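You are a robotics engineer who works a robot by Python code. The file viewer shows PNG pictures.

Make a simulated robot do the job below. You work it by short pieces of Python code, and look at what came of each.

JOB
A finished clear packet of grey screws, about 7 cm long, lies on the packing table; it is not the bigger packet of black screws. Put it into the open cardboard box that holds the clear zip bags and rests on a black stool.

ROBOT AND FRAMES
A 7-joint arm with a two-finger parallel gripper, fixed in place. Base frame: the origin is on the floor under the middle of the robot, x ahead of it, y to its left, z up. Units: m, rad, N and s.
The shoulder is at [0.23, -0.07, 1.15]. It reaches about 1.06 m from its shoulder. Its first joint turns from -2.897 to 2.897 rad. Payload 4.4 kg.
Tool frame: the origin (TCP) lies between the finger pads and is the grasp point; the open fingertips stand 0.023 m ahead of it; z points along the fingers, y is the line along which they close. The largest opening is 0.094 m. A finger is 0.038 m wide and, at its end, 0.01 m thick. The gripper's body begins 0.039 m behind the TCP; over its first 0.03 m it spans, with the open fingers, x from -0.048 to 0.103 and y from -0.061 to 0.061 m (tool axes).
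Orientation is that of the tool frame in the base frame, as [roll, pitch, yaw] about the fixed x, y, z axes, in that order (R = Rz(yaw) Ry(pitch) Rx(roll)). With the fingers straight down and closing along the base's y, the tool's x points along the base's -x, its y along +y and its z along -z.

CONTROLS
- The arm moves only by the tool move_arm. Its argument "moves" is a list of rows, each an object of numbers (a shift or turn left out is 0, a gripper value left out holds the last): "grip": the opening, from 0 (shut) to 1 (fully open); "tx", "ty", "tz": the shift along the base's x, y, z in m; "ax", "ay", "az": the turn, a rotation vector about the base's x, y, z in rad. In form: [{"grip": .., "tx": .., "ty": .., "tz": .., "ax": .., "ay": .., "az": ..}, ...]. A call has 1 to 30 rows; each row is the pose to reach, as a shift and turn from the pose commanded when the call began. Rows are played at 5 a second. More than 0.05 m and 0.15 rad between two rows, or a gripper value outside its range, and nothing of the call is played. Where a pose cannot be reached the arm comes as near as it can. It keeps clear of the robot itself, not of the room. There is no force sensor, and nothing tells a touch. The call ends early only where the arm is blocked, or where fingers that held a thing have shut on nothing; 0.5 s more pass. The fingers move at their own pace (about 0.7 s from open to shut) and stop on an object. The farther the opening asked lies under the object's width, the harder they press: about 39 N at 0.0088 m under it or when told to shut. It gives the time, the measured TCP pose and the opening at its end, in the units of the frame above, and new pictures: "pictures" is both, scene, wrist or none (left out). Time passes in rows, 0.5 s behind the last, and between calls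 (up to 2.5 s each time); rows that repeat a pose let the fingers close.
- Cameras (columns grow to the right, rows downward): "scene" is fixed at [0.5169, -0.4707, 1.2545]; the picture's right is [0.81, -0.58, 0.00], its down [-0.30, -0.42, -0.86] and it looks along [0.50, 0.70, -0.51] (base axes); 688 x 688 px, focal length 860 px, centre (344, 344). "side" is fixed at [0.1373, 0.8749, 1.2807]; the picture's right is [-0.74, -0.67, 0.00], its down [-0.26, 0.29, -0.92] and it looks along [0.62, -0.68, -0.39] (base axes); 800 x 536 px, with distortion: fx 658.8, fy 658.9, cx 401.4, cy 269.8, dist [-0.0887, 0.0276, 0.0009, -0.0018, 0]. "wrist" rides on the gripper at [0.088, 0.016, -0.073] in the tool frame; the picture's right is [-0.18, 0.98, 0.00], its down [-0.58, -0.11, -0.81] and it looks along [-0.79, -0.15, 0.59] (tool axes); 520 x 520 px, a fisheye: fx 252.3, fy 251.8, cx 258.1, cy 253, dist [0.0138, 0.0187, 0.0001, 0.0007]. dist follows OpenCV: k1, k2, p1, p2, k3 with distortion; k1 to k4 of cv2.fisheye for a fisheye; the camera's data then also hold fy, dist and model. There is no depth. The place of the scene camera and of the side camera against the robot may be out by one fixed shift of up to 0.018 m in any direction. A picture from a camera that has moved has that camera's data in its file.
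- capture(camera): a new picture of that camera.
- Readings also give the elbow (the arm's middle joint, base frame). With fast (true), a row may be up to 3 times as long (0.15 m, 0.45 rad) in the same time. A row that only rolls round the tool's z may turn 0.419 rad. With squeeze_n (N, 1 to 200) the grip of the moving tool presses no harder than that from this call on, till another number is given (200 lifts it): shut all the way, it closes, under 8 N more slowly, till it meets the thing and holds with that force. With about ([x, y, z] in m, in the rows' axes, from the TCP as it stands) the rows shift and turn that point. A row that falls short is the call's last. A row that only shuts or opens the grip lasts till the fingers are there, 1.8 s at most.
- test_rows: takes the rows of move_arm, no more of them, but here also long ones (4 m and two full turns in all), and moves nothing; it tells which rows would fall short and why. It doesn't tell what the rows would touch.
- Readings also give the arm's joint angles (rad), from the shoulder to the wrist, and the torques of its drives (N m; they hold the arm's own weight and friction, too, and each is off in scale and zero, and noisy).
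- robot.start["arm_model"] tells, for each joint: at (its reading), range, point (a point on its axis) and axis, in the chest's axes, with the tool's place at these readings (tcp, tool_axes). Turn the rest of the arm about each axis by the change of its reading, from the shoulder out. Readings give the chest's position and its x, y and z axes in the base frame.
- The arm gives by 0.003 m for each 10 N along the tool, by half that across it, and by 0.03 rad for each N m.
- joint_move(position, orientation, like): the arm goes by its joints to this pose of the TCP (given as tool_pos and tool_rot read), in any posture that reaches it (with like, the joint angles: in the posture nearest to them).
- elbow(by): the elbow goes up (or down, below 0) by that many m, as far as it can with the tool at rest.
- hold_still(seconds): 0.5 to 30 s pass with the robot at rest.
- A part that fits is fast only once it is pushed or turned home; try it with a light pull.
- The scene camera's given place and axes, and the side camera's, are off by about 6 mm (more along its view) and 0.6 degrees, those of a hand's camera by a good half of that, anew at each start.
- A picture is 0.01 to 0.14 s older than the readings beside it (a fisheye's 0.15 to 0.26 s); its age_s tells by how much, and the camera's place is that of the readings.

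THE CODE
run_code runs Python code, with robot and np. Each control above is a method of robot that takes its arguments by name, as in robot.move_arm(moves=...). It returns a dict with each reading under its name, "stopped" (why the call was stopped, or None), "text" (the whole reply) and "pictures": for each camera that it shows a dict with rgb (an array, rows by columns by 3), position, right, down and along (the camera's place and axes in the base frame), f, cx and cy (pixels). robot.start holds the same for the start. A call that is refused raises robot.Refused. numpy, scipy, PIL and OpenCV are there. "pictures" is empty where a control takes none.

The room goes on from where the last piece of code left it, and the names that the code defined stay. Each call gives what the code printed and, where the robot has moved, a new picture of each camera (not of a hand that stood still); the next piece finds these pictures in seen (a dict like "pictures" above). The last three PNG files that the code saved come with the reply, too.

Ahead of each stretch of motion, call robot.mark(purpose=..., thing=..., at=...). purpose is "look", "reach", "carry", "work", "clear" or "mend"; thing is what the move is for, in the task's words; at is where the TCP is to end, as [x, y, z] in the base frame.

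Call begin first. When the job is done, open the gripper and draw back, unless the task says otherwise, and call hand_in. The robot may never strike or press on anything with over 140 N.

Request:
begin()

```text
The code runs in /workdir/runs/start0.
time_s: 0.0
tool_pos: [0.7621, -0.0473, 0.9679]
tool_rot: [-3.141, -0.002, 3.141]
gripper_width: 0.0939
joint angles: [-0.063, 0.639, -0.026, 2.051, 0.037, 0.452, 0.009]
joint torques: [-3.52, -25.57, 1.99, -8.55, 0.28, -0.16, 0.03]
elbow: [0.542, -0.0542, 1.5012]
chest position: [0.232, -0.0002, 1.1491]
chest axes: [[1.0, -0.0002, -0.0014], [0.0002, 1.0, 0.0002], [0.0014, -0.0002, 1.0]]
at 0 s; pictures: scene, wrist, side
```

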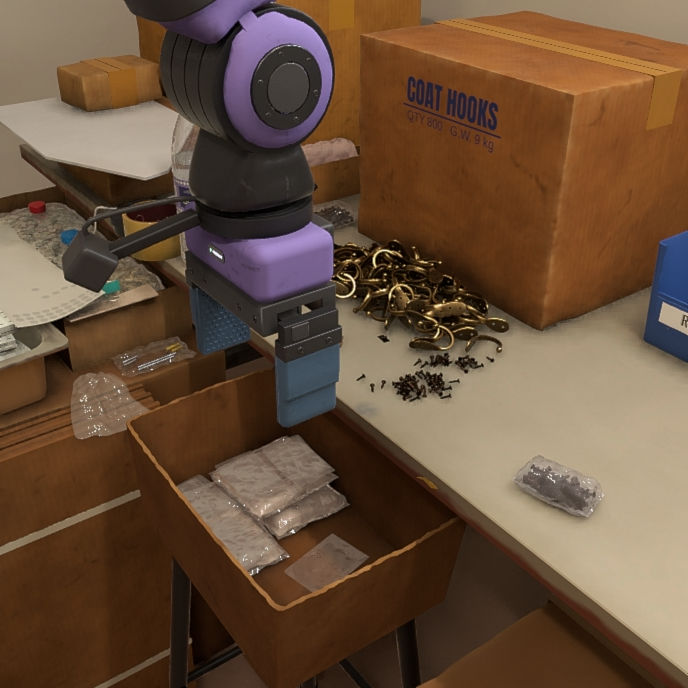

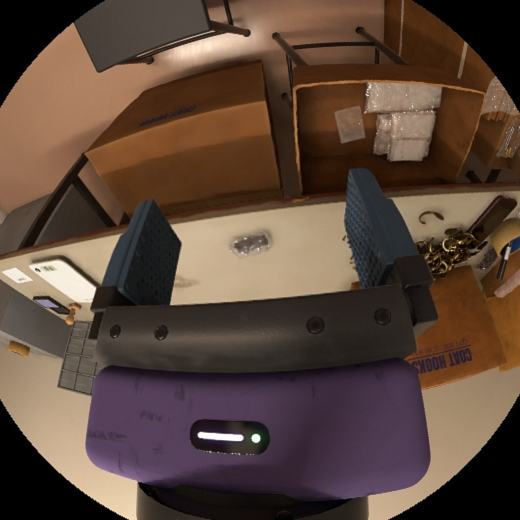

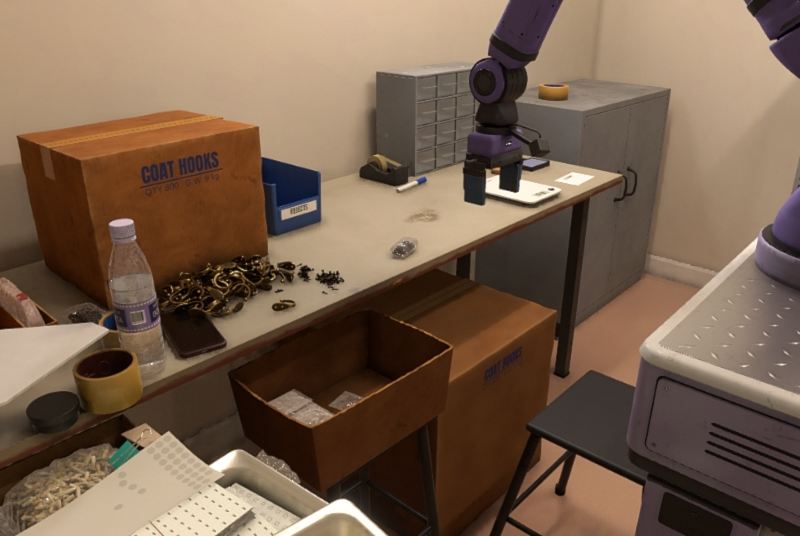

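```python
import cv2
from PIL import Image
S=robot.start
for k,v in S.items():
    if k!='pictures': print(k,v)
for k,p in S['pictures'].items():
    print(k,{a:b for a,b in p.items() if a!='rgb'})
def crop(p,x0,y0,x1,y1,s,name):
    im=Image.fromarray(p['rgb']).crop((x0,y0,x1,y1)).resize((int((x1-x0)*s),int((y1-y0)*s)),Image.BICUBIC); im.save(name)
P=S['pictures']
crop(P['scene'],490,430,630,540,7,'a.png')
crop(P['side'],360,215,450,280,10,'b.png')
crop(P['wrist'],210,210,290,280,10,'c.png')
```

```text
stopped None
text time_s: 0.0
tool_pos: [0.7621, -0.0473, 0.9679]
tool_rot: [-3.141, -0.002, 3.141]
gripper_width: 0.0939
joint angles: [-0.063, 0.639, -0.026, 2.051, 0.037, 0.452, 0.009]
joint torques: [-3.52, -25.57, 1.99, -8.55, 0.28, -0.16, 0.03]
elbow: [0.542, -0.0542, 1.5012]
chest position: [0.232, -0.0002, 1.1491]
chest axes: [[1.0, -0.0002, -0.0014], [0.0002, 1.0, 0.0002], [0.0014, -0.0002, 1.0]]
time_s 0.0
tool_pos [0.7621, -0.0473, 0.9679]
tool_rot [-3.141, -0.002, 3.141]
gripper_width 0.0939
joint angles [-0.063, 0.639, -0.026, 2.051, 0.037, 0.452, 0.009]
joint torques [-3.52, -25.57, 1.99, -8.55, 0.28, -0.16, 0.03]
elbow [0.542, -0.0542, 1.5012]
chest position [0.232, -0.0002, 1.1491]
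chest axes [[1.0, -0.0002, -0.0014], [0.0002, 1.0, 0.0002], [0.0014, -0.0002, 1.0]]
arm_model {'at': [-0.06301, 0.63862, -0.0267, 2.05006, 0.0363, 0.45274, 0.00925], 'range': [[-2.86234, 2.86234], [-1.46608, 2.05949], [-2.56563, 2.56563], [0.03491, 2.56563], [-2.86234, 2.86234], [-2.00713, 2.00713], [-3.00197, 3.00197]], 'point': [[-0.0014, -0.0698, -0.1594], [-0.0017, -0.0698, 0.0006], [0.0814, -0.0645, 0.1131], [0.3089, -0.0512, 0.3506], [0.4046, -0.0488, 0.2501], [0.5281, -0.0478, -0.0026], [0.5283, -0.0478, -0.0726]], 'axis': [[0.0014, -0.0002, -1.0], [-0.063, 0.998, -0.0003], [0.5938, 0.0377, 0.8038], [-0.0416, 0.999, -0.0162], [0.4392, 0.0037, -0.8984], [-0.0089, 1.0, -0.0002], [0.002, -0.0002, -1.0]], 'slides': [False, False, False, False, False, False, False], 'tcp': [0.5285, -0.0478, -0.1796], 'tool_axes': [[-1.0, 0.0002, -0.002], [0.0002, 1.0, -0.0002], [0.002, -0.0002, -1.0]]}
scene {'position': array([ 0.5169, -0.4707,  1.2545]), 'right': array([ 0.8132, -0.5819,  0.    ]), 'down': array([-0.2981, -0.4166, -0.8588]), 'along': array([ 0.4998,  0.6984, -0.5123]), 'f': 860.4, 'cx': 344.0, 'cy': 344.0, 'age_s': 0.087}
wrist {'position': array([ 0.6731, -0.0327,  1.0411]), 'right': array([1.855e-01, 9.826e-01, 7.000e-04]), 'down': array([ 0.582 , -0.1104,  0.8057]), 'along': array([ 0.7917, -0.1491, -0.5924]), 'f': 252.3, 'cx': 258.1, 'cy': 253.0, 'fy': 251.8, 'dist': array([0.0138, 0.0187, 0.0001, 0.0007]), 'model': 'fisheye', 'age_s': 0.233}
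side {'position': array([0.1373, 0.8749, 1.2807]), 'right': array([-0.7427, -0.6697,  0.    ]), 'down': array([-0.263 ,  0.2916, -0.9197]), 'along': array([ 0.6159, -0.683 , -0.3927]), 'f': 658.8, 'cx': 401.4, 'cy': 269.8, 'fy': 658.9, 'dist': array([-0.0887,  0.0276,  0.0009, -0.0018,  0.    ]), 'model': 'radial', 'age_s': 0.084}
at 0 s; pictures: a.png, b.png, c.png
```

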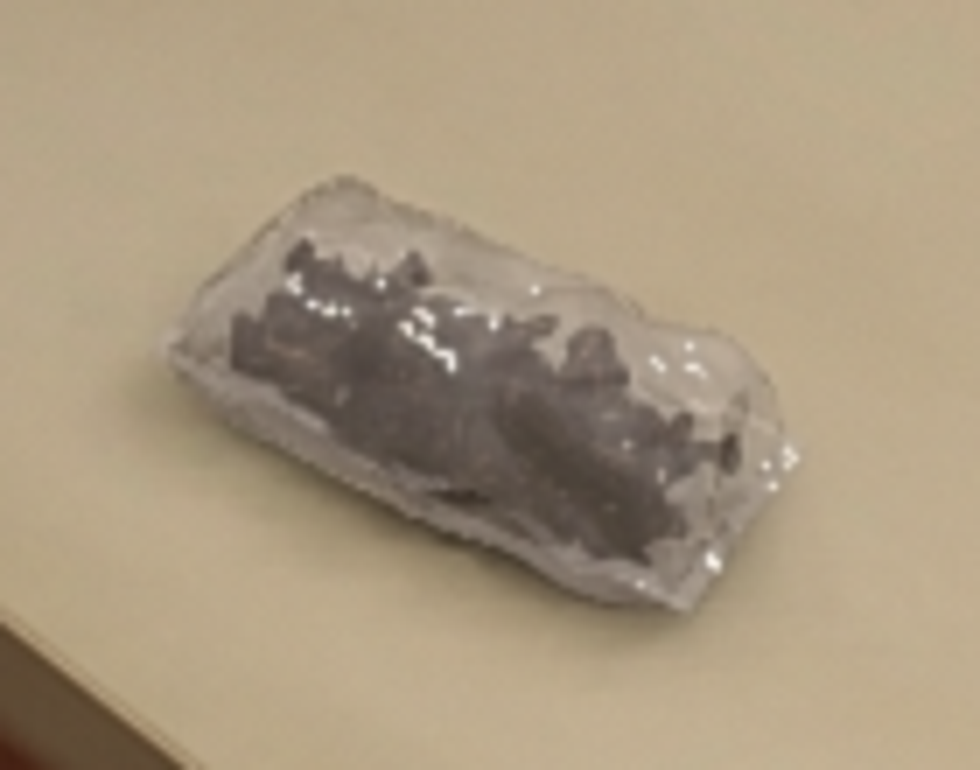

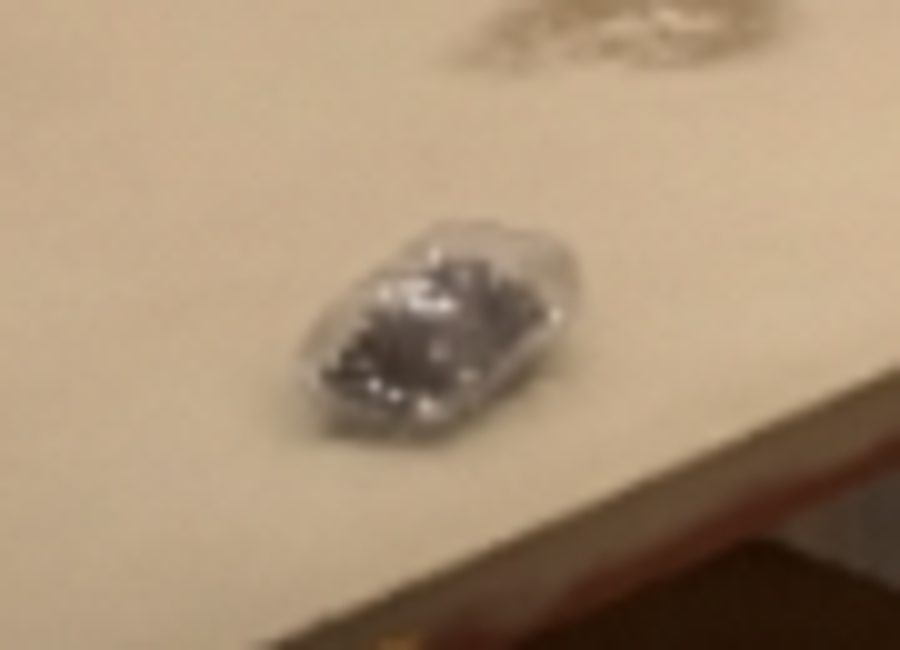

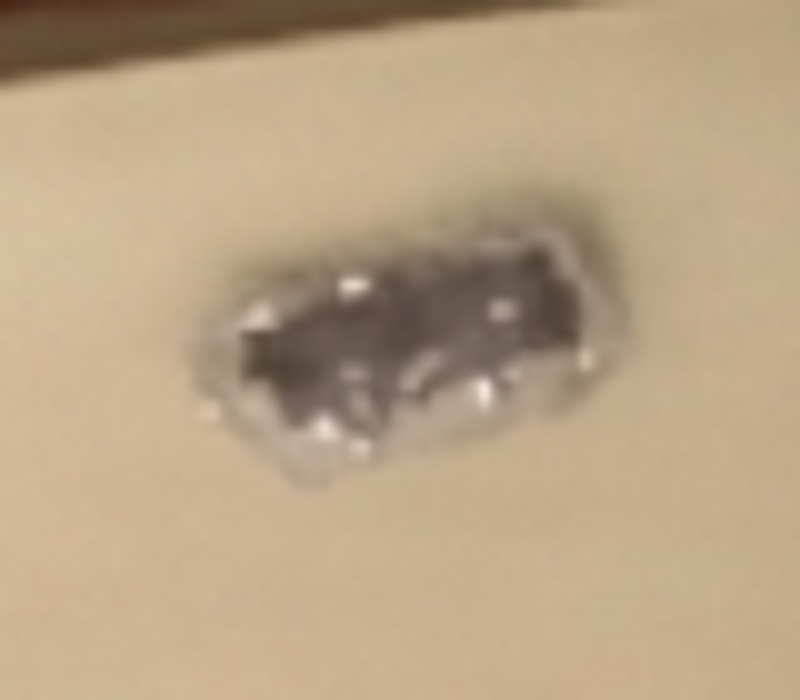

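```python
def ray(p,u,v):
    K=np.array([[p['f'],0,p['cx']],[0,p.get('fy',p['f']),p['cy']],[0,0,1.]])
    pt=np.array([[[u,v]]],float)
    if p.get('model')=='fisheye': x,y=cv2.fisheye.undistortPoints(pt,K,np.array(p['dist'],float))[0,0]
    elif 'dist' in p: x,y=cv2.undistortPoints(pt,K,np.array(p['dist'],float))[0,0]
    else: x,y=(u-p['cx'])/p['f'],(v-p['cy'])/p['f']
    d=x*p['right']+y*p['down']+p['along']
    return np.array(p['position']),d/np.linalg.norm(d)
def proj(p,X):
    X=np.atleast_2d(np.array(X,float))-p['position']
    c=np.stack([X@p['right'],X@p['down'],X@p['along']],1)
    K=np.array([[p['f'],0,p['cx']],[0,p.get('fy',p['f']),p['cy']],[0,0,1.]])
    if p.get('model')=='fisheye':
        r=np.hypot(c[:,0],c[:,1]); th=np.arctan2(r,c[:,2]); k=p['dist']
        td=th*(1+k[0]*th**2+k[1]*th**4+k[2]*th**6+k[3]*th**8)
        return np.stack([K[0,0]*td*c[:,0]/r+K[0,2],K[1,1]*td*c[:,1]/r+K[1,2]],1)
    return cv2.projectPoints(c,np.zeros(3),np.zeros(3),K,np.array(p.get('dist',np.zeros(5)),float))[0][:,0]
def tri(*rs):
    A=np.zeros((3,3));b=np.zeros(3)
    for o,d in rs:
        M=np.eye(3)-np.outer(d,d);A+=M;b+=M@o
    X=np.linalg.solve(A,b)
    return X.round(4),[round(float(np.linalg.norm(np.cross(X-o,d))),4) for o,d in rs]
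def onz(r,z):
    o,d=r;return (o+d*(z-o[2])/d[2]).round(4)
sc,sd,wr=P['scene'],P['side'],P['wrist']
a=ray(sc,490+480/7,430+405/7);b=ray(sd,360+44,215+33.5);c=ray(wr,210+40.5,210+35)
print('packet',tri(a,b,c),tri(a,b),tri(a,c),tri(b,c))
# rim corners
for n,A_,B_,C_ in [('near -y',(281,609),(452,346),(294,86)),('far -y',(463,516),(370,310),None),('near +y',(129,424),(312,428),(486,92)),('far +y',None,(229,374),None)]:
    rs=[ray(p,*q) for p,q in ((sc,A_),(sd,B_),(wr,C_)) if q]
    if len(rs)>1: print(n,tri(*rs))
crop(sc,100,340,480,688,2.6,'a.png')
crop(sd,200,280,480,536,3.5,'b.png')
crop(wr,260,30,520,300,3.6,'c.png')
```

```text
packet (array([ 1.0112, -0.108 ,  0.7662]), [0.0059, 0.0043, 0.003]) (array([ 1.0107, -0.1063,  0.7651]), [0.0049, 0.0049]) (array([ 1.0057, -0.1097,  0.7686]), [0.0037, 0.0037]) (array([ 1.0178, -0.111 ,  0.7651]), [0.0012, 0.0012])
near -y (array([0.7898, 0.0012, 0.6577]), [0.0048, 0.0054, 0.0023])
far -y (array([1.0079e+00, 1.0000e-03, 6.5750e-01]), [0.0068, 0.0068])
near +y (array([0.795 , 0.3469, 0.6563]), [0.0059, 0.0044, 0.0019])
at 0 s; pictures: a.png, b.png, c.png
```

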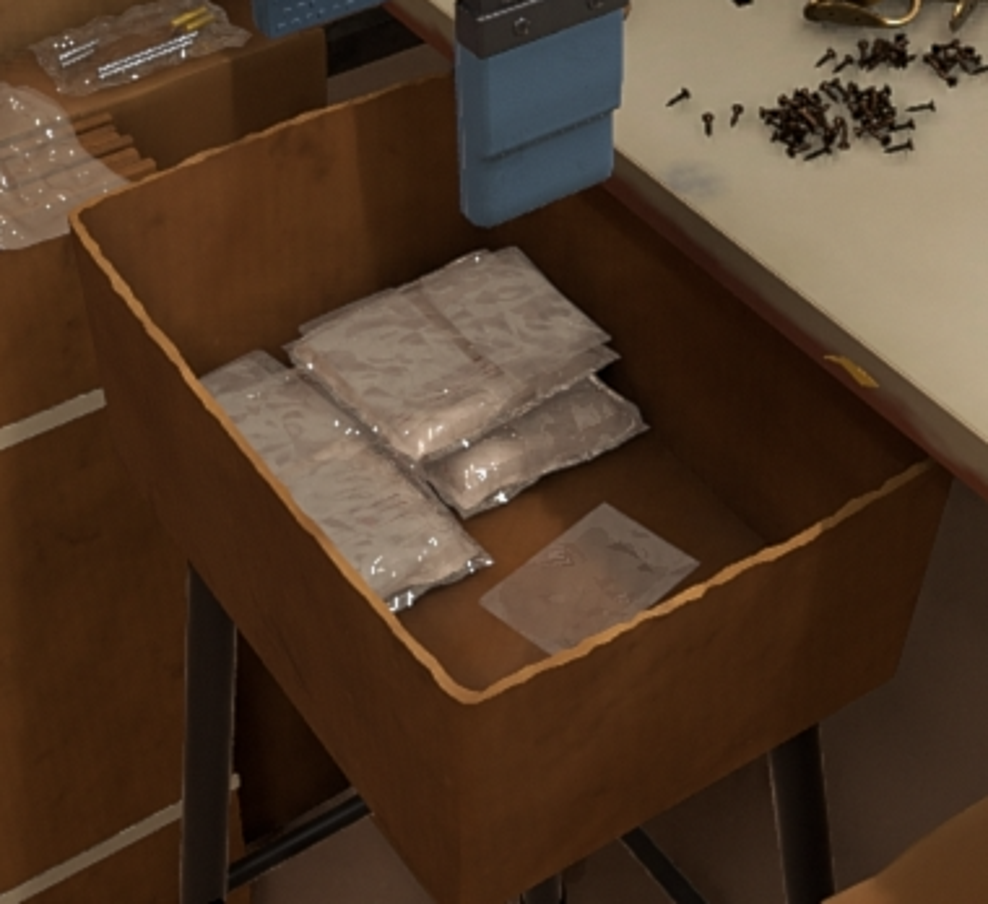

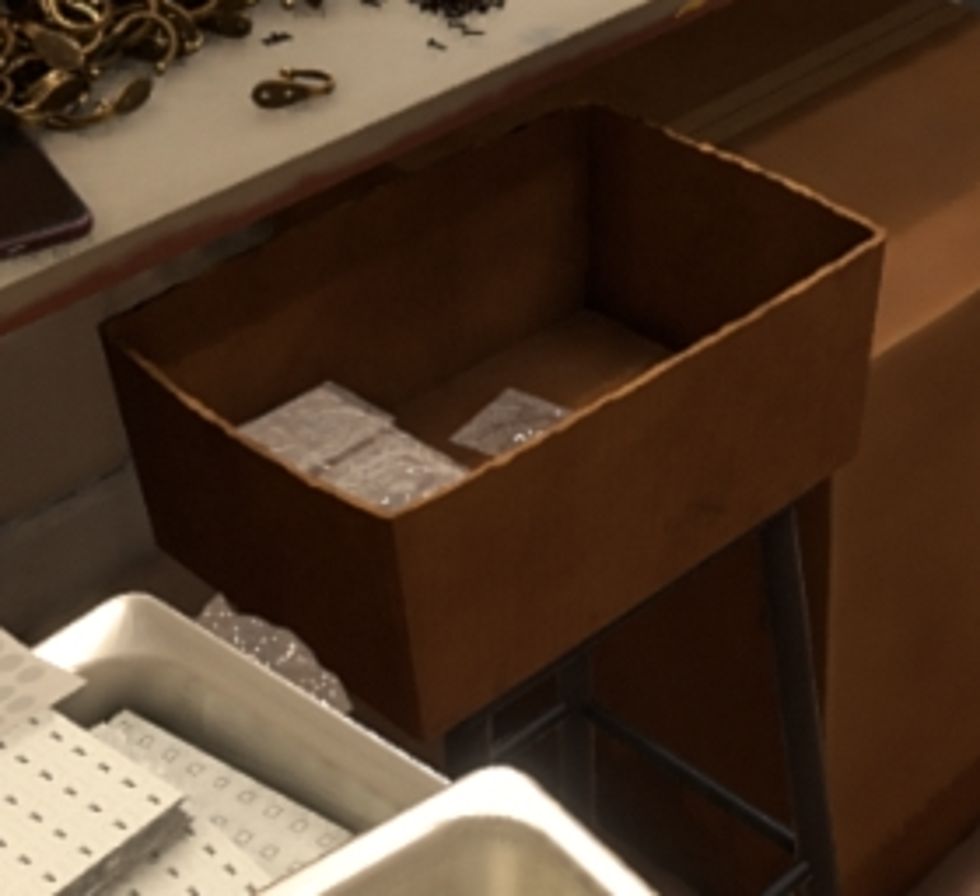

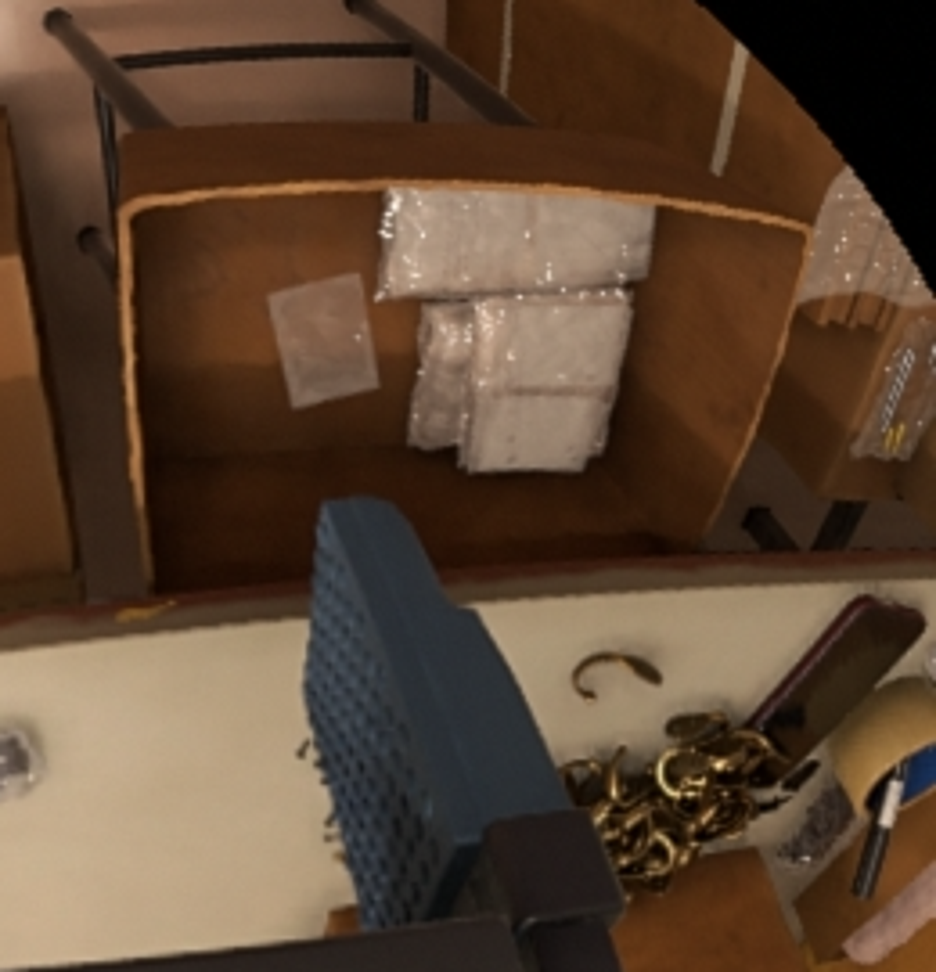

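```python
def montage(items,name,H=500):
    ims=[]
    for p,(x0,y0,x1,y1) in items:
        s=H/(y1-y0)
        ims.append(np.array(Image.fromarray(p['rgb']).crop((x0,y0,x1,y1)).resize((int(round((x1-x0)*s)),H),Image.BICUBIC)))
    Image.fromarray(np.hstack(ims)).save(name)
montage([(sc,(300,185,370,245)),(sd,(55,285,125,345)),(wr,(460,230,520,290))],'a.png',480)
from scipy.spatial.transform import Rotation as Rot
def overlay(p,pts,box,s,name,lines=()):
    x0,y0,x1,y1=box
    im=np.array(Image.fromarray(p['rgb']).crop(box).resize((int((x1-x0)*s),int((y1-y0)*s)),Image.BICUBIC)).copy()
    def f(X):
        q=proj(p,X);return [(int(round((u+.5-x0)*s)),int(round((v+.5-y0)*s))) for u,v in q]
    if len(pts):
        for q in f(pts): cv2.circle(im,q,3,(0,255,0),-1)
    for L in lines:
        q=f(L)
        for i in range(len(q)-1): cv2.line(im,q[i],q[i+1],(0,255,0),1)
    Image.fromarray(im).save(name)
R0=Rot.from_euler('xyz',S['tool_rot']).as_matrix();T0=np.array(S['tool_pos'])
tips=np.array([[sx*0.019,sy*yy,0.023] for sx in(-1,1) for sy in(-1,1) for yy in (0.047,0.057)])
W=T0+tips@R0.T
overlay(sc,W,(170,260,360,440),5,'b.png')
overlay(sd,W,(450,140,540,220),10,'c.png')
print(proj(sc,W),proj(sd,W),W)
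```

```text
[[337.43167769 391.19397091]
 [346.50152239 398.35132114]
 [262.1846699  331.81377132]
 [255.1090039  326.23010132]
 [287.43085936 410.98861059]
 [296.16507513 418.6662957 ]
 [215.27376196 347.55996547]
 [208.51655836 341.6201441 ]] [[495.63672556 190.9204575 ]
 [498.75350039 189.78465098]
 [464.41260633 202.31037698]
 [460.87213893 203.60317108]
 [513.30910122 194.97782923]
 [516.37744546 193.79749969]
 [482.52052533 206.82953277]
 [479.02370871 208.1765124 ]] [[ 7.81026152e-01 -9.43248477e-02  9.44889905e-01]
 [ 7.81020237e-01 -1.04324844e-01  9.44895831e-01]
 [ 7.81081750e-01 -3.24880638e-04  9.44834195e-01]
 [ 7.81087664e-01  9.67511586e-03  9.44828269e-01]
 [ 7.43026234e-01 -9.43023269e-02  9.44965905e-01]
 [ 7.43020320e-01 -1.04302323e-01  9.44971831e-01]
 [ 7.43081832e-01 -3.02359847e-04  9.44910195e-01]
 [ 7.43087747e-01  9.69763665e-03  9.44904269e-01]]
at 0 s; pictures: a.png, b.png, c.png
```

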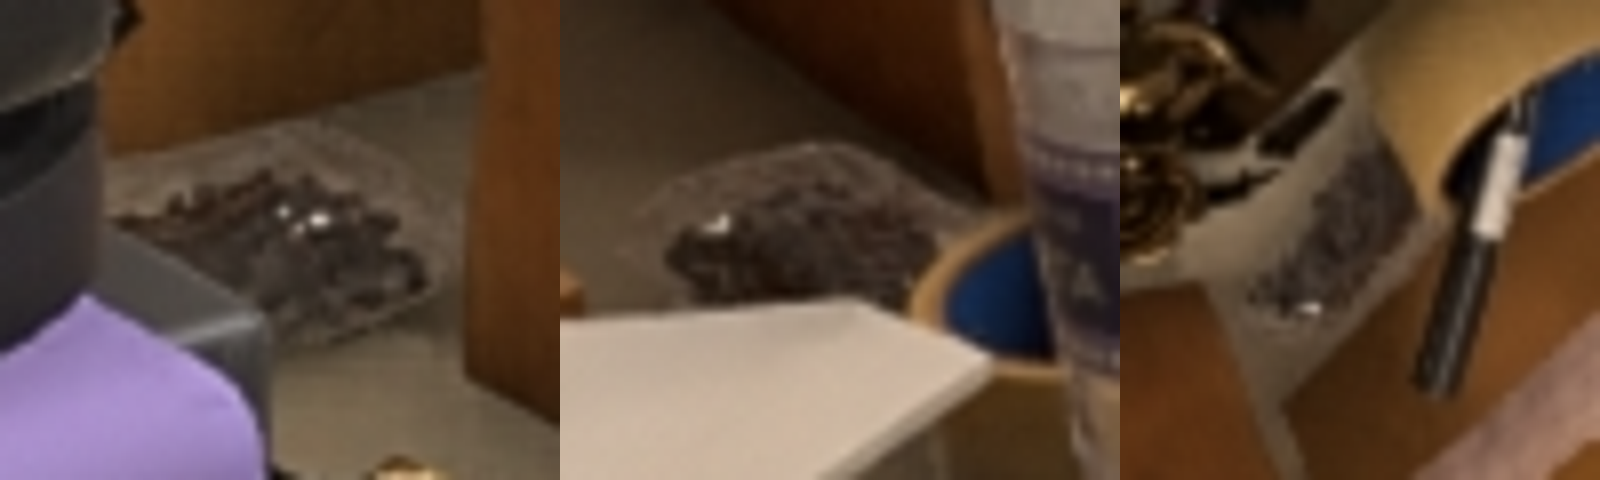

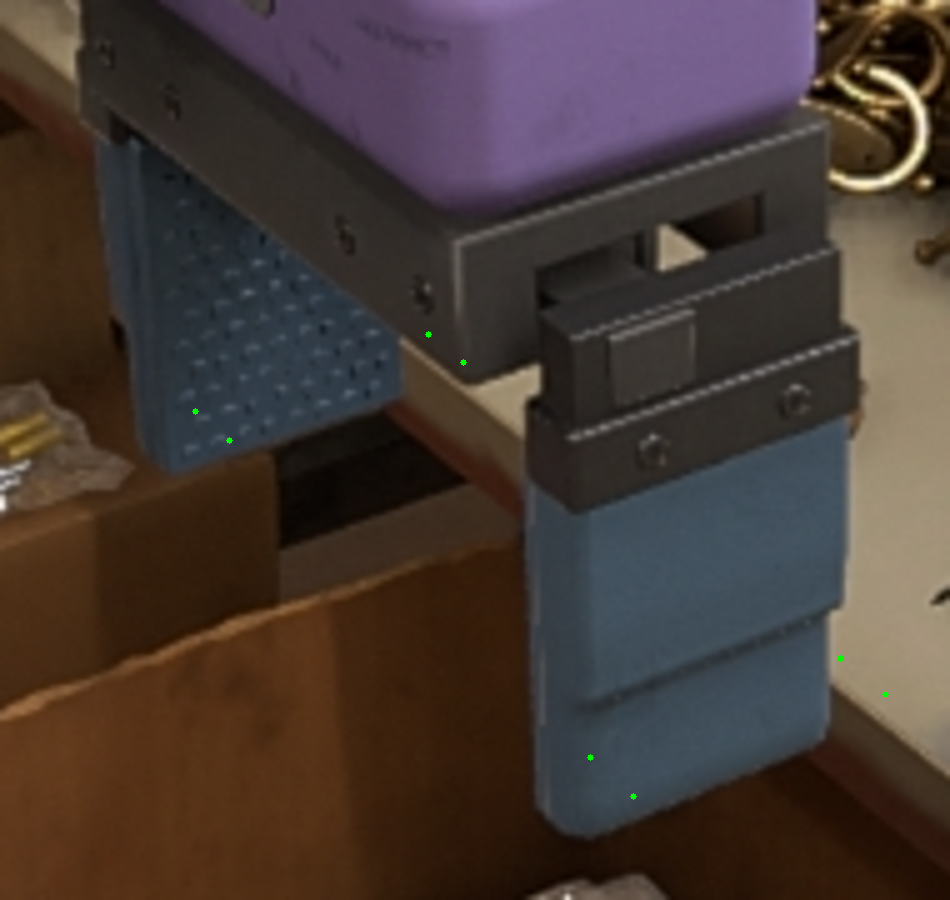

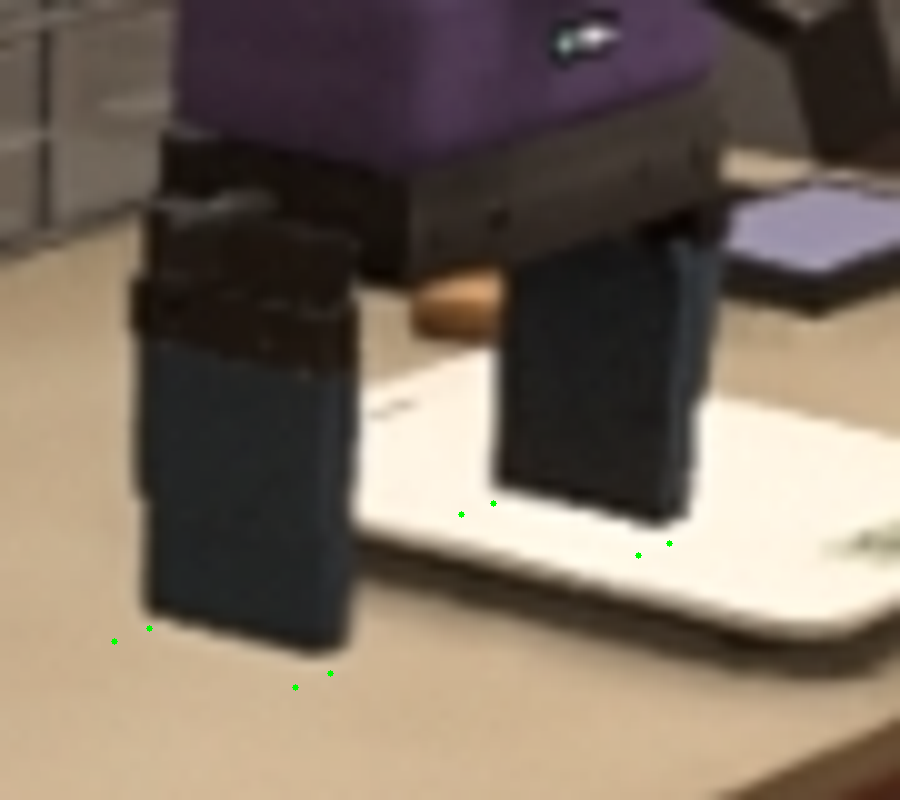

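```python
from scipy.optimize import least_squares
def cp(x,y,x0,y0,s): return (x0+x/s-.5,y0+y/s-.5)
A=lambda x,y:cp(x,y,100,340,2.6)
B=lambda x,y:cp(x,y,200,280,3.5)
C=lambda x,y:cp(x,y,260,30,3.6)
feat={
 'rim near -y':dict(scene=A(472,698),side=B(882,235),wrist=C(124,208)),
 'rim near +y':dict(scene=A(74,217),side=B(390,517),wrist=C(811,227)),
 'bag a':dict(scene=A(605,503),side=B(451,439)and None,wrist=C(379,388)),
 'bag b':dict(scene=A(699,563),side=B(510,389),wrist=C(294,408)),
 'bag c':dict(scene=A(480,601),wrist=C(358,273)),
 'tape':dict(scene=A(851,372),side=B(692,6),wrist=C(146,611)),
 'long bag':dict(scene=A(494,563),wrist=C(376,301)),
 'packet':dict(scene=cp(480,405,490,430,7),side=cp(440,335,360,215,10),wrist=cp(405,350,210,210,10)),
 'hook':dict(side=B(278,93),wrist=C(645,670)),
}
feat['bag a']['side']=B(451,439)
fs=lambda x,y:cp(x,y,170,260,5); fd=lambda x,y:cp(x,y,450,140,10)
known=[('scene',W[5],fs(583,842)),('scene',W[1],fs(830,738)),('scene',W[4],fs(535,805)),('scene',W[6],fs(175,476)),('scene',W[2],fs(403,396)),
       ('side',W[3],fd(143,612)),('side',W[7],fd(322,657)),('side',W[6],fd(352,645)),('side',W[0],fd(494,487)),('side',W[4],fd(665,528)),('side',W[5],fd(692,516))]
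names=['scene','side','wrist']
def adj(p,x):
    q=dict(p);R=Rot.from_rotvec(x[3:6]).as_matrix()
    q['position']=p['position']+x[:3]
    for k in('right','down','along'): q[k]=R@p[k]
    return q
fk=list(feat)
X0=np.array([tri(*[ray(P[c],*uv) for c,uv in feat[k].items()])[0] for k in fk])
def cams(x):
    d={}
    for i,n in enumerate(names):
        y=x[6*i:6*i+6].copy()
        if n!='wrist': y[:3]+=x[18:21]
        d[n]=adj(P[n],y)
    return d
def res(x):
    cs=cams(x);r=[]
    for i,k in enumerate(fk):
        for c,uv in feat[k].items(): r+=list((proj(cs[c],x[21+3*i:24+3*i])[0]-uv)/(1.5 if k=='packet' else 0.8))
    for c,X,uv in known: r+=list((proj(cs[c],X)[0]-uv)/(1.5 if c=='scene' else .8))
    for i,n in enumerate(names):
        s=.55 if n=='wrist' else 1
        r+=list(x[6*i:6*i+3]/(.006*s))+list(x[6*i+3:6*i+6]/(.008*s))
    r+=list(x[18:21]/.009)
    return np.array(r)
o=least_squares(res,np.r_[np.zeros(21),X0.ravel()],x_scale=.01)
print(o.cost,o.x[:21].reshape(-1,3).round(4));print(res(o.x).round(1))
for i,k in enumerate(fk): print(k,o.x[21+3*i:24+3*i].round(4))
CS=cams(o.x)
crop(wr,0,170,260,360,4,'a.png')
crop(sd,380,150,640,300,4,'b.png')
crop(sc,340,280,580,440,4,'c.png')
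```

```text
6.588623202730029 [[ 0.0008  0.0002  0.0043]
 [-0.0036 -0.0003 -0.0079]
 [ 0.0006  0.     -0.0033]
 [ 0.0007  0.006   0.0023]
 [ 0.0029  0.0041 -0.0019]
 [ 0.0027 -0.0015  0.0016]
 [ 0.0031  0.0004  0.0022]]
[-0.1  0.4  0.4 -0.2  0.6  0.6 -0.1 -0.3  0.1  0.2 -0.4 -0.1  0.   0.1
  0.  -0.1  0.3  0.  -0.1  0.3  0.1 -0.1  0.5  0.5 -0.1  0.  -0.   0.2
  0.  -0.3 -0.   0.4 -0.4 -0.2  0.3 -0.2  0.1 -0.6  0.1 -0.1  0.1  0.1
  0.  -0.1 -0.1 -0.2 -0.1 -0.3 -0.7 -0.2 -0.1 -0.2 -0.1 -0.5  0.   0.5
  1.   0.4 -0.5 -0.  -0.1  0.2  0.6  0.  -0.8 -0.1 -0.1  0.   0.4  0.
  0.1  0.   0.7 -0.5 -0.  -1.   0.1  0.  -0.5  0.1  0.7  0.3  0.9  1.2
 -0.6  0.6 -0.4  0.4  0.3  0.   0.2]
rim near -y [0.7972 0.0049 0.6526]
rim near +y [0.8017 0.3502 0.6539]
bag a [0.9703 0.1693 0.5227]
bag b [0.9821 0.1123 0.5229]
bag c [0.8881 0.1496 0.5248]
tape [ 0.9523 -0.0111  0.7346]
long bag [0.9024 0.1593 0.5321]
packet [ 1.0212 -0.1068  0.7604]
hook [0.9999 0.2471 0.7587]
at 0 s; pictures: a.png, b.png, c.png
```

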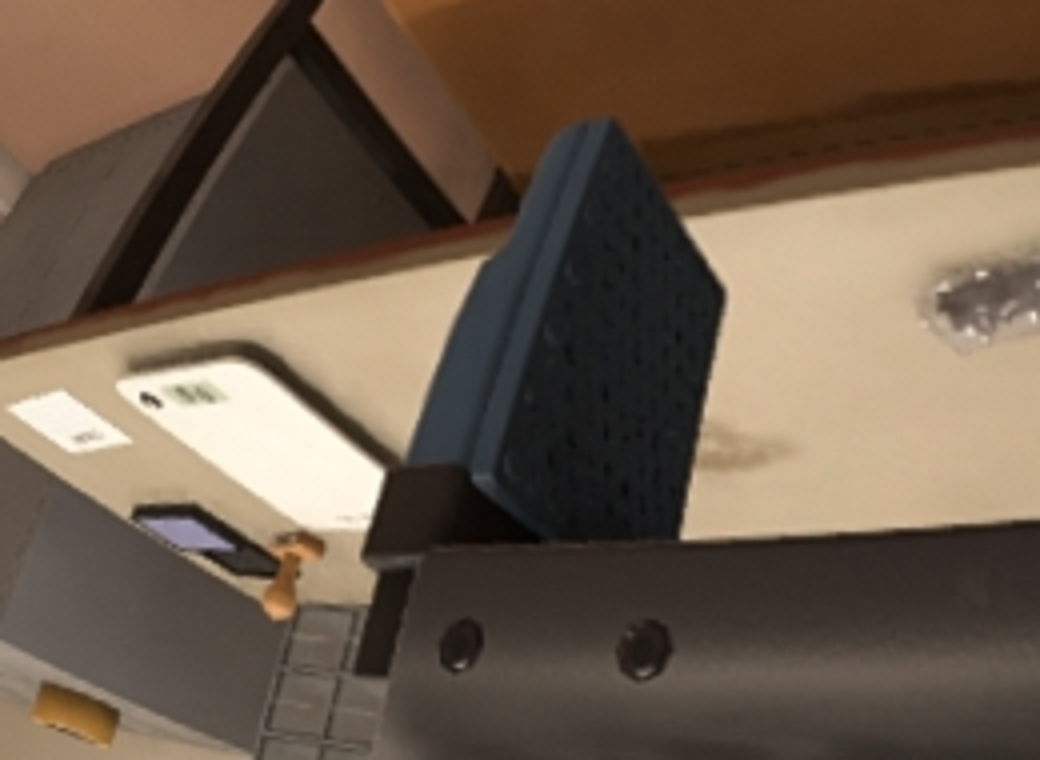

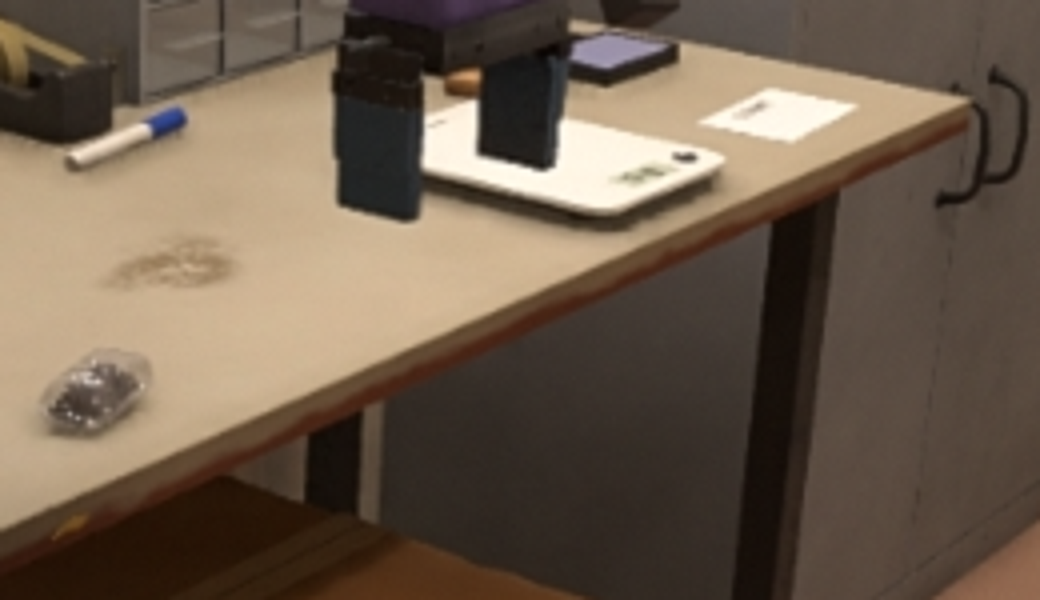

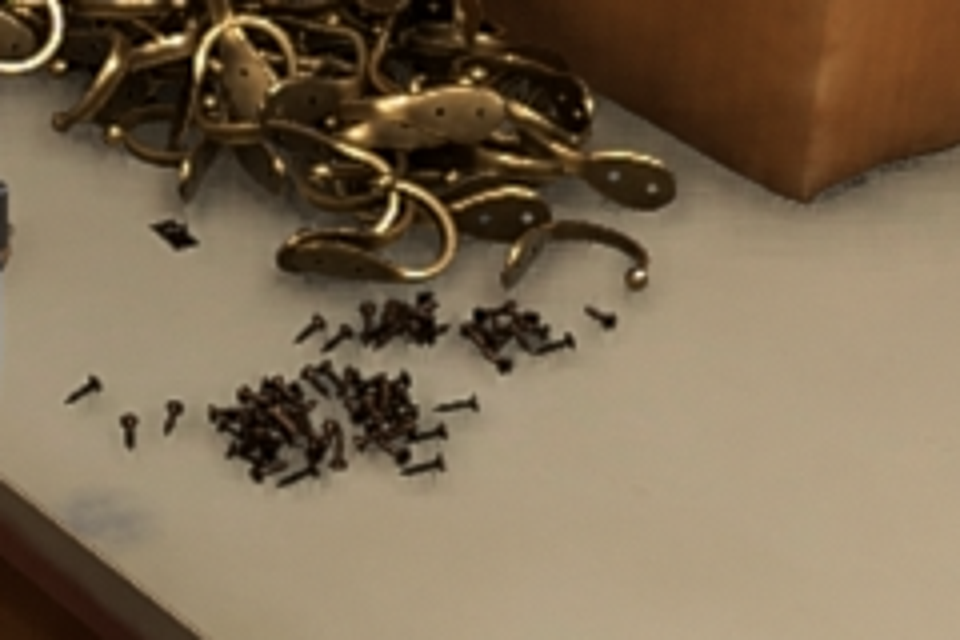

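```python
s_,d_,w_=CS['scene'],CS['side'],CS['wrist']
# table top edge lines
E={'scene':[cp(0,613,490,430,7),cp(207,770,490,430,7),cp(0,478,340,280,4),cp(205,638,340,280,4)],
   'side':[cp(262,648,360,215,10),cp(900,368,360,215,10),cp(968,100,380,150,4),B(0,288),B(600,12)],
   'wrist':[cp(0,83,210,210,10),cp(570,2,210,210,10),cp(0,360,0,170,4),cp(480,258,0,170,4),C(936,579),C(480,603)]}
for z in (0.74,0.745,0.75,0.755,.76):
    print(z,{c:[float(onz(ray(CS[c],*uv),z)[0]) for uv in E[c]] for c in E})
for z in (0.755,0.762):
    cs=[onz(ray(s_,*cp(x,y,490,430,7)),z) for x,y in ((165,352),(345,178),(803,455),(688,610))]
    print(z,np.array(cs),np.mean(cs,0))
    cs=[onz(ray(w_,*cp(x,y,210,210,10)),z) for x,y in ((550,228),(628,320),(590,390),(310,485),(195,390),(210,320))]
    print(np.array(cs))
# top-down rectified views
def topdown(p,z,c=(1.021,-0.107),h=0.06,n=480):
    g=np.linspace(h,-h,n);X,Y=np.meshgrid(c[0]+g,c[1]+g,indexing='ij')
    uv=proj(p,np.stack([X.ravel(),Y.ravel(),np.full(n*n,z)],1)).reshape(n,n,2).astype(np.float32)
    im=cv2.remap(p['rgb'],uv[...,0],uv[...,1],cv2.INTER_CUBIC)
    cv2.drawMarker(im,(n//2,n//2),(0,255,0),cv2.MARKER_CROSS,14,1)
    return im
Image.fromarray(np.hstack([topdown(p,0.761) for p in (s_,w_,d_)])).save('a.png')
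```

```text
0.74 {'scene': [0.9619, 0.9627, 0.9616, 0.9621], 'side': [0.9684, 0.9685, 0.9757, 0.9662, 0.9778], 'wrist': [0.9613, 0.9616, 0.958, 0.9621, 0.964, 0.9631]}
0.745 {'scene': [0.9577, 0.9585, 0.9574, 0.9578], 'side': [0.9607, 0.9608, 0.968, 0.9585, 0.9701], 'wrist': [0.9565, 0.9568, 0.9533, 0.9574, 0.9592, 0.9583]}
0.75 {'scene': [0.9535, 0.9542, 0.9531, 0.9536], 'side': [0.9531, 0.9531, 0.9602, 0.9509, 0.9623], 'wrist': [0.9517, 0.9521, 0.9486, 0.9526, 0.9544, 0.9535]}
0.755 {'scene': [0.9492, 0.95, 0.9489, 0.9494], 'side': [0.9454, 0.9455, 0.9525, 0.9432, 0.9545], 'wrist': [0.947, 0.9473, 0.9439, 0.9478, 0.9496, 0.9487]}
0.76 {'scene': [0.945, 0.9458, 0.9447, 0.9451], 'side': [0.9377, 0.9378, 0.9448, 0.9356, 0.9468], 'wrist': [0.9422, 0.9425, 0.9392, 0.943, 0.9448, 0.9439]}
0.755 [[ 1.0012 -0.072   0.755 ]
 [ 1.0469 -0.0606  0.755 ]
 [ 1.0521 -0.1335  0.755 ]
 [ 1.0179 -0.144   0.755 ]] [ 1.029525 -0.102525  0.755   ]
[[ 0.9999 -0.077   0.755 ]
 [ 1.0274 -0.0674  0.755 ]
 [ 1.0466 -0.0773  0.755 ]
 [ 1.0667 -0.1358  0.755 ]
 [ 1.0327 -0.1496  0.755 ]
 [ 1.0131 -0.1412  0.755 ]]
0.762 [[ 0.9946 -0.0775  0.762 ]
 [ 1.0397 -0.0663  0.762 ]
 [ 1.0448 -0.1382  0.762 ]
 [ 1.011  -0.1485  0.762 ]] [ 1.022525 -0.107625  0.762   ]
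[[ 0.9919 -0.0759  0.762 ]
 [ 1.0187 -0.0665  0.762 ]
 [ 1.0375 -0.0761  0.762 ]
 [ 1.0571 -0.1332  0.762 ]
 [ 1.0239 -0.1466  0.762 ]
 [ 1.0048 -0.1384  0.762 ]]
at 0 s; pictures: a.png
```

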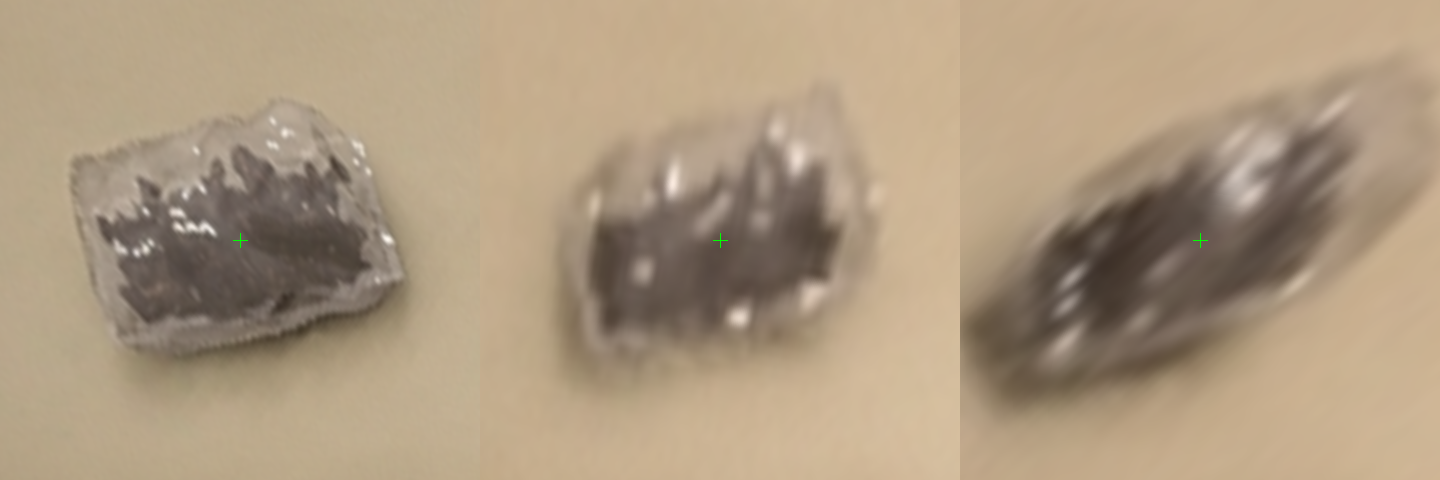

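```python
def boxl(lo,hi,T,R):
    L=[]
    for z in (lo[2],hi[2]): L.append([[lo[0],lo[1],z],[hi[0],lo[1],z],[hi[0],hi[1],z],[lo[0],hi[1],z],[lo[0],lo[1],z]])
    for x in (lo[0],hi[0]):
        for y in (lo[1],hi[1]): L.append([[x,y,lo[2]],[x,y,hi[2]]])
    return [T+np.array(l)@R.T for l in L]
t=np.linspace(0,2*np.pi,40)
L=boxl((-.03,-.061,-.085),(.03,.061,-.039),T0,R0)
for y in(-.05,0,.05): L.append(T0+np.stack([.045*np.cos(t),0*t+y,-.177+.045*np.sin(t)],1)@R0.T)
overlay(s_,[],(40,0,380,440),2.4,'a.png',L)
overlay(d_,[],(440,20,580,220),5,'b.png',L)
def rows_from(path,T,Rc):
    out=[]
    for X,R,g in path:
        d=np.array(X)-T;a=Rot.from_matrix(R@Rc.T).as_rotvec()
        out.append(dict(grip=float(g),tx=float(d[0]),ty=float(d[1]),tz=float(d[2]),ax=float(a[0]),ay=float(a[1]),az=float(a[2])))
    return out
Rdown=np.diag([-1.,1,-1])
Rz=lambda d:Rot.from_euler('z',d,degrees=True).as_matrix()
Ry=lambda d:Rot.from_euler('y',d,degrees=True).as_matrix()
Rg=Rz(-77)@Rdown; Rp=Ry(-5)@Rz(-90)@Rdown
r=robot.test_rows(moves=rows_from([((1.021,-.107,.85),Rg,.8),((1.021,-.107,.776),Rg,.8),((1.01,-.1,.83),Rg,.8),((.87,.07,.8),Rp,.8),((.888,.075,.546),Rp,.8)],T0,R0))
print(r['text'])
# box floor & bag heights
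print('floor corner',tri(ray(d_,*B(586,310)),ray(w_,*C(150,460))))
print('stack corner',tri(ray(s_,*A(612,338)),ray(w_,*C(470,472)),ray(d_,*B(393,415))))
print('stack corner2',tri(ray(s_,*A(420,460)),ray(w_,*C(478,298))))
print('bag d',onz(ray(w_,*C(268,295)),0.523))
print('rim',[onz(ray(w_,*C(*q)),0.653) for q in((200,197),(300,189),(400,185),(125,300),(130,420),(147,570))])
print('rim',[onz(ray(s_,*A(*q)),0.653) for q in((400,635),(330,550),(560,660),(690,595),(850,510))])
```

```text
every row is in reach
floor corner (array([1.0153, 0.0154, 0.5171]), [0.0013, 0.0013])
stack corner (array([0.9943, 0.2104, 0.5701]), [0.0128, 0.0126, 0.0249])
stack corner2 (array([0.8964, 0.2155, 0.5533]), [0.0024, 0.0024])
bag d [0.8996 0.0946 0.523 ]
rim [array([0.7947, 0.0361, 0.653 ]), array([0.7943, 0.0787, 0.653 ]), array([0.7939, 0.1231, 0.653 ]), array([ 8.389e-01, -2.000e-04,  6.530e-01]), array([ 0.9015, -0.0042,  0.653 ]), array([ 0.9968, -0.0031,  0.653 ])]
rim [array([0.792 , 0.0447, 0.653 ]), array([0.7925, 0.0968, 0.653 ]), array([0.832 , 0.0011, 0.653 ]), array([ 0.8885, -0.0011,  0.653 ]), array([ 0.9653, -0.0019,  0.653 ])]
at 0 s; pictures: scene, wrist, side, a.png, b.png
```

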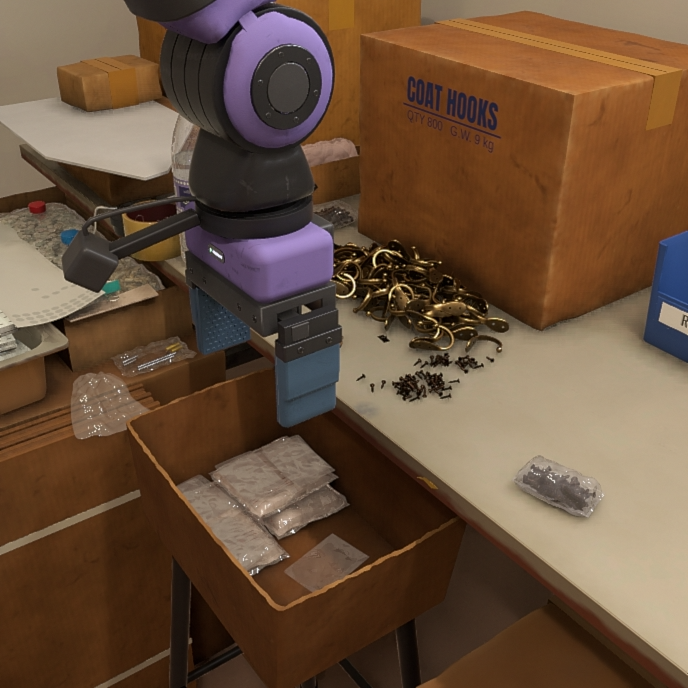

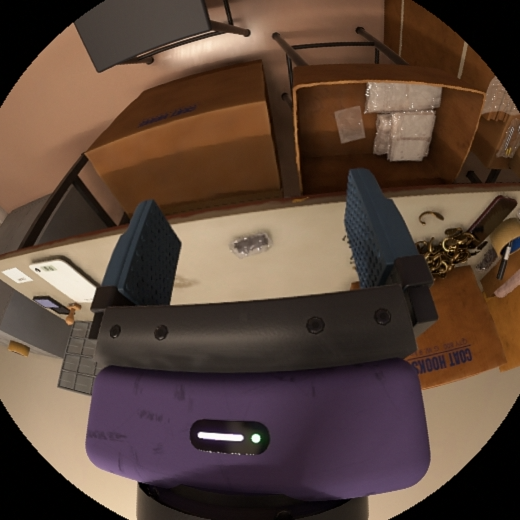

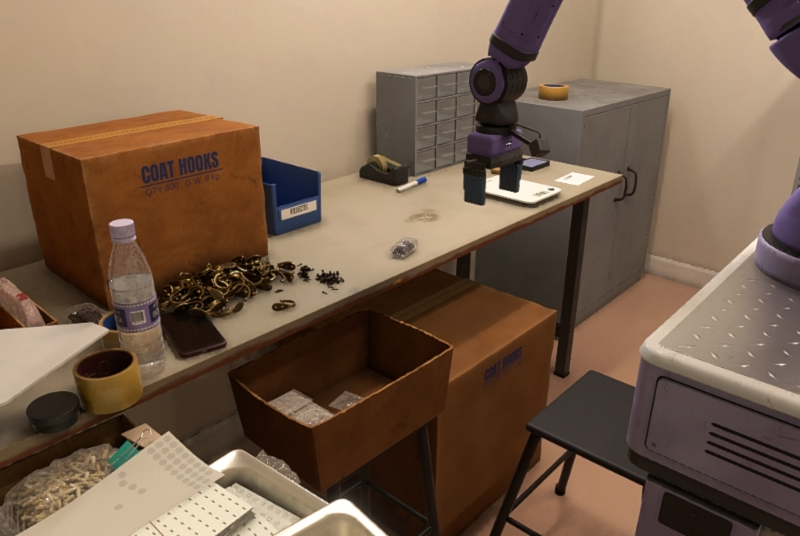

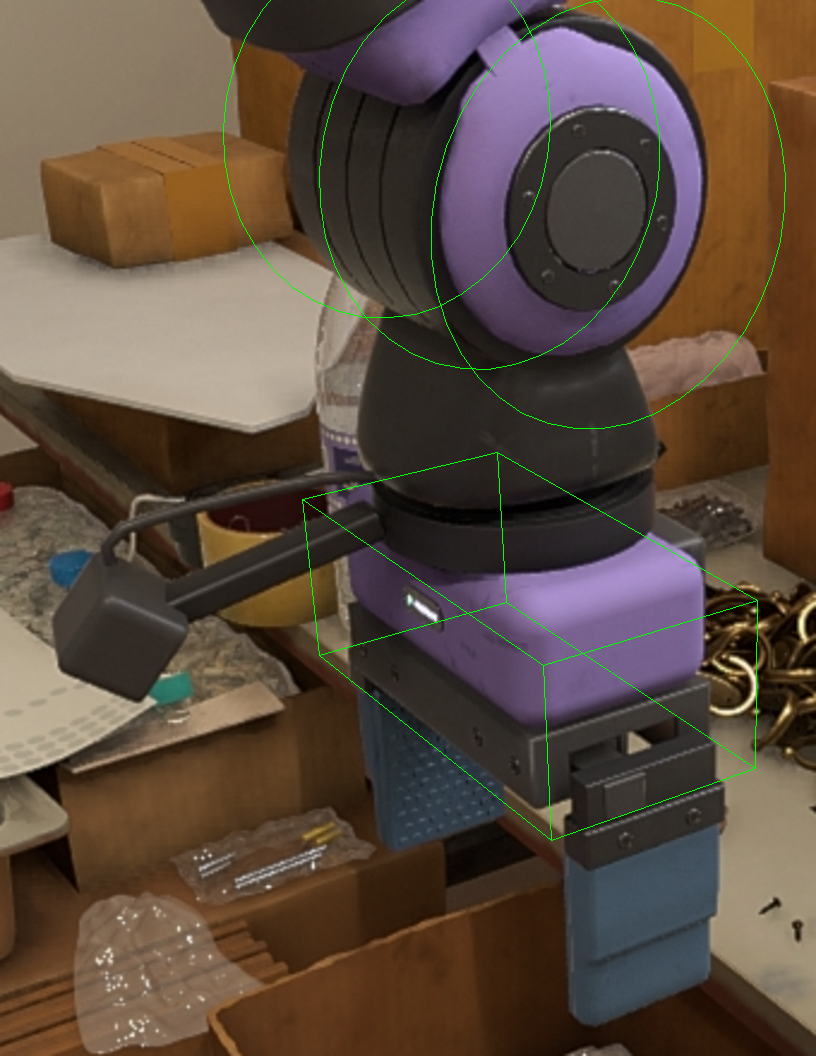

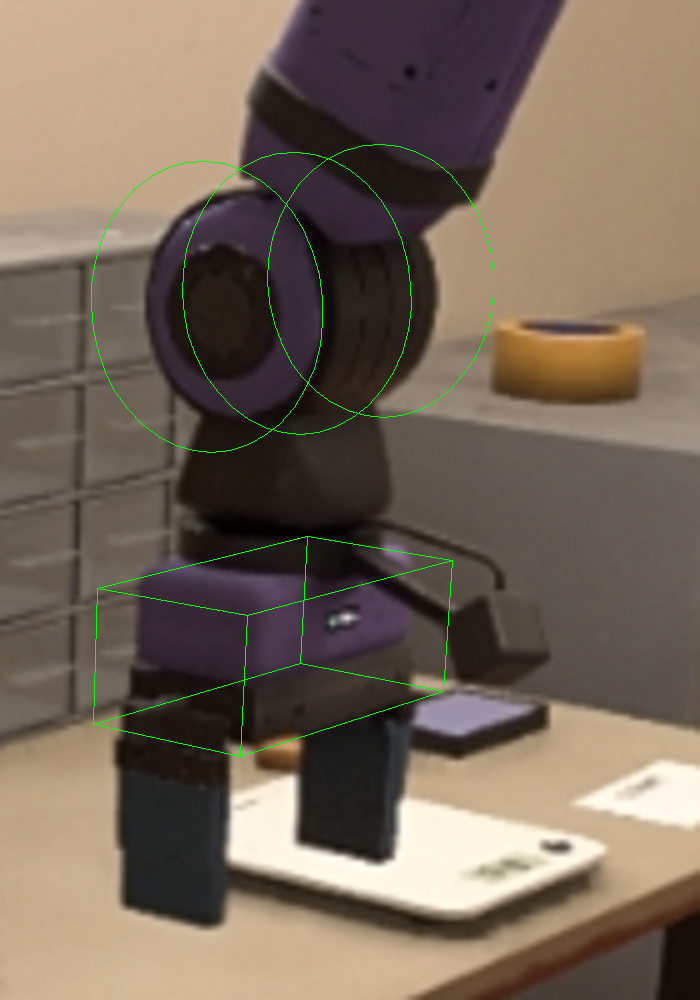

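```python
from scipy.spatial.transform import Slerp
from scipy.special import comb
def bez(ctrl,n=400):
    c=np.array(ctrl,float);k=len(c)-1;t=np.linspace(0,1,n)[:,None]
    return sum(comb(k,i)*t**i*(1-t)**(k-i)*c[i] for i in range(k+1))
def along(curve,s):
    d=np.r_[0,np.cumsum(np.linalg.norm(np.diff(curve,axis=0),axis=1))];d/=d[-1]
    return np.stack([np.interp(s,d,curve[:,i]) for i in range(3)],1)
def ease(n):
    t=np.arange(1,n+1)/n;return 3*t**2-2*t**3
def show(r):
    print({k:r[k] for k in('stopped','time_s','tool_pos','tool_rot','gripper_width','joint angles','joint torques','elbow')})
G=np.array([1.021,-.107,.776]);Tpre=G+[0,0,.046]
s=ease(14)
pts=along(bez([T0,(.93,-.086,.95),G+[0,0,.13],Tpre]),s)
sl=Slerp([0,1],Rot.from_matrix([R0,Rg]))
path=[(p,sl(u).as_matrix(),1-.22*u) for p,u in zip(pts,s)]
rows=rows_from(path,T0,R0)
tr=robot.test_rows(moves=rows)['text'];print(tr)
if 'every row' in tr:
    robot.mark(purpose='reach',thing='clear packet of grey screws',at=G.tolist())
    r=robot.move_arm(moves=rows);show(r);Tc,Rc=Tpre.copy(),Rg.copy()
```

```text
every row is in reach
{'stopped': None, 'time_s': 4.0, 'tool_pos': [1.0193, -0.1079, 0.8226], 'tool_rot': [-3.14, 0.003, 1.802], 'gripper_width': 0.0742, 'joint angles': [-0.108, 1.288, -0.328, 1.054, 0.417, 0.859, 1.072], 'joint torques': [-3.71, -39.2, -1.89, -11.2, 0.25, -0.16, 0.04], 'elbow': [0.6877, -0.0349, 1.2432]}
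at 4 s; pictures: scene, wrist, side
```

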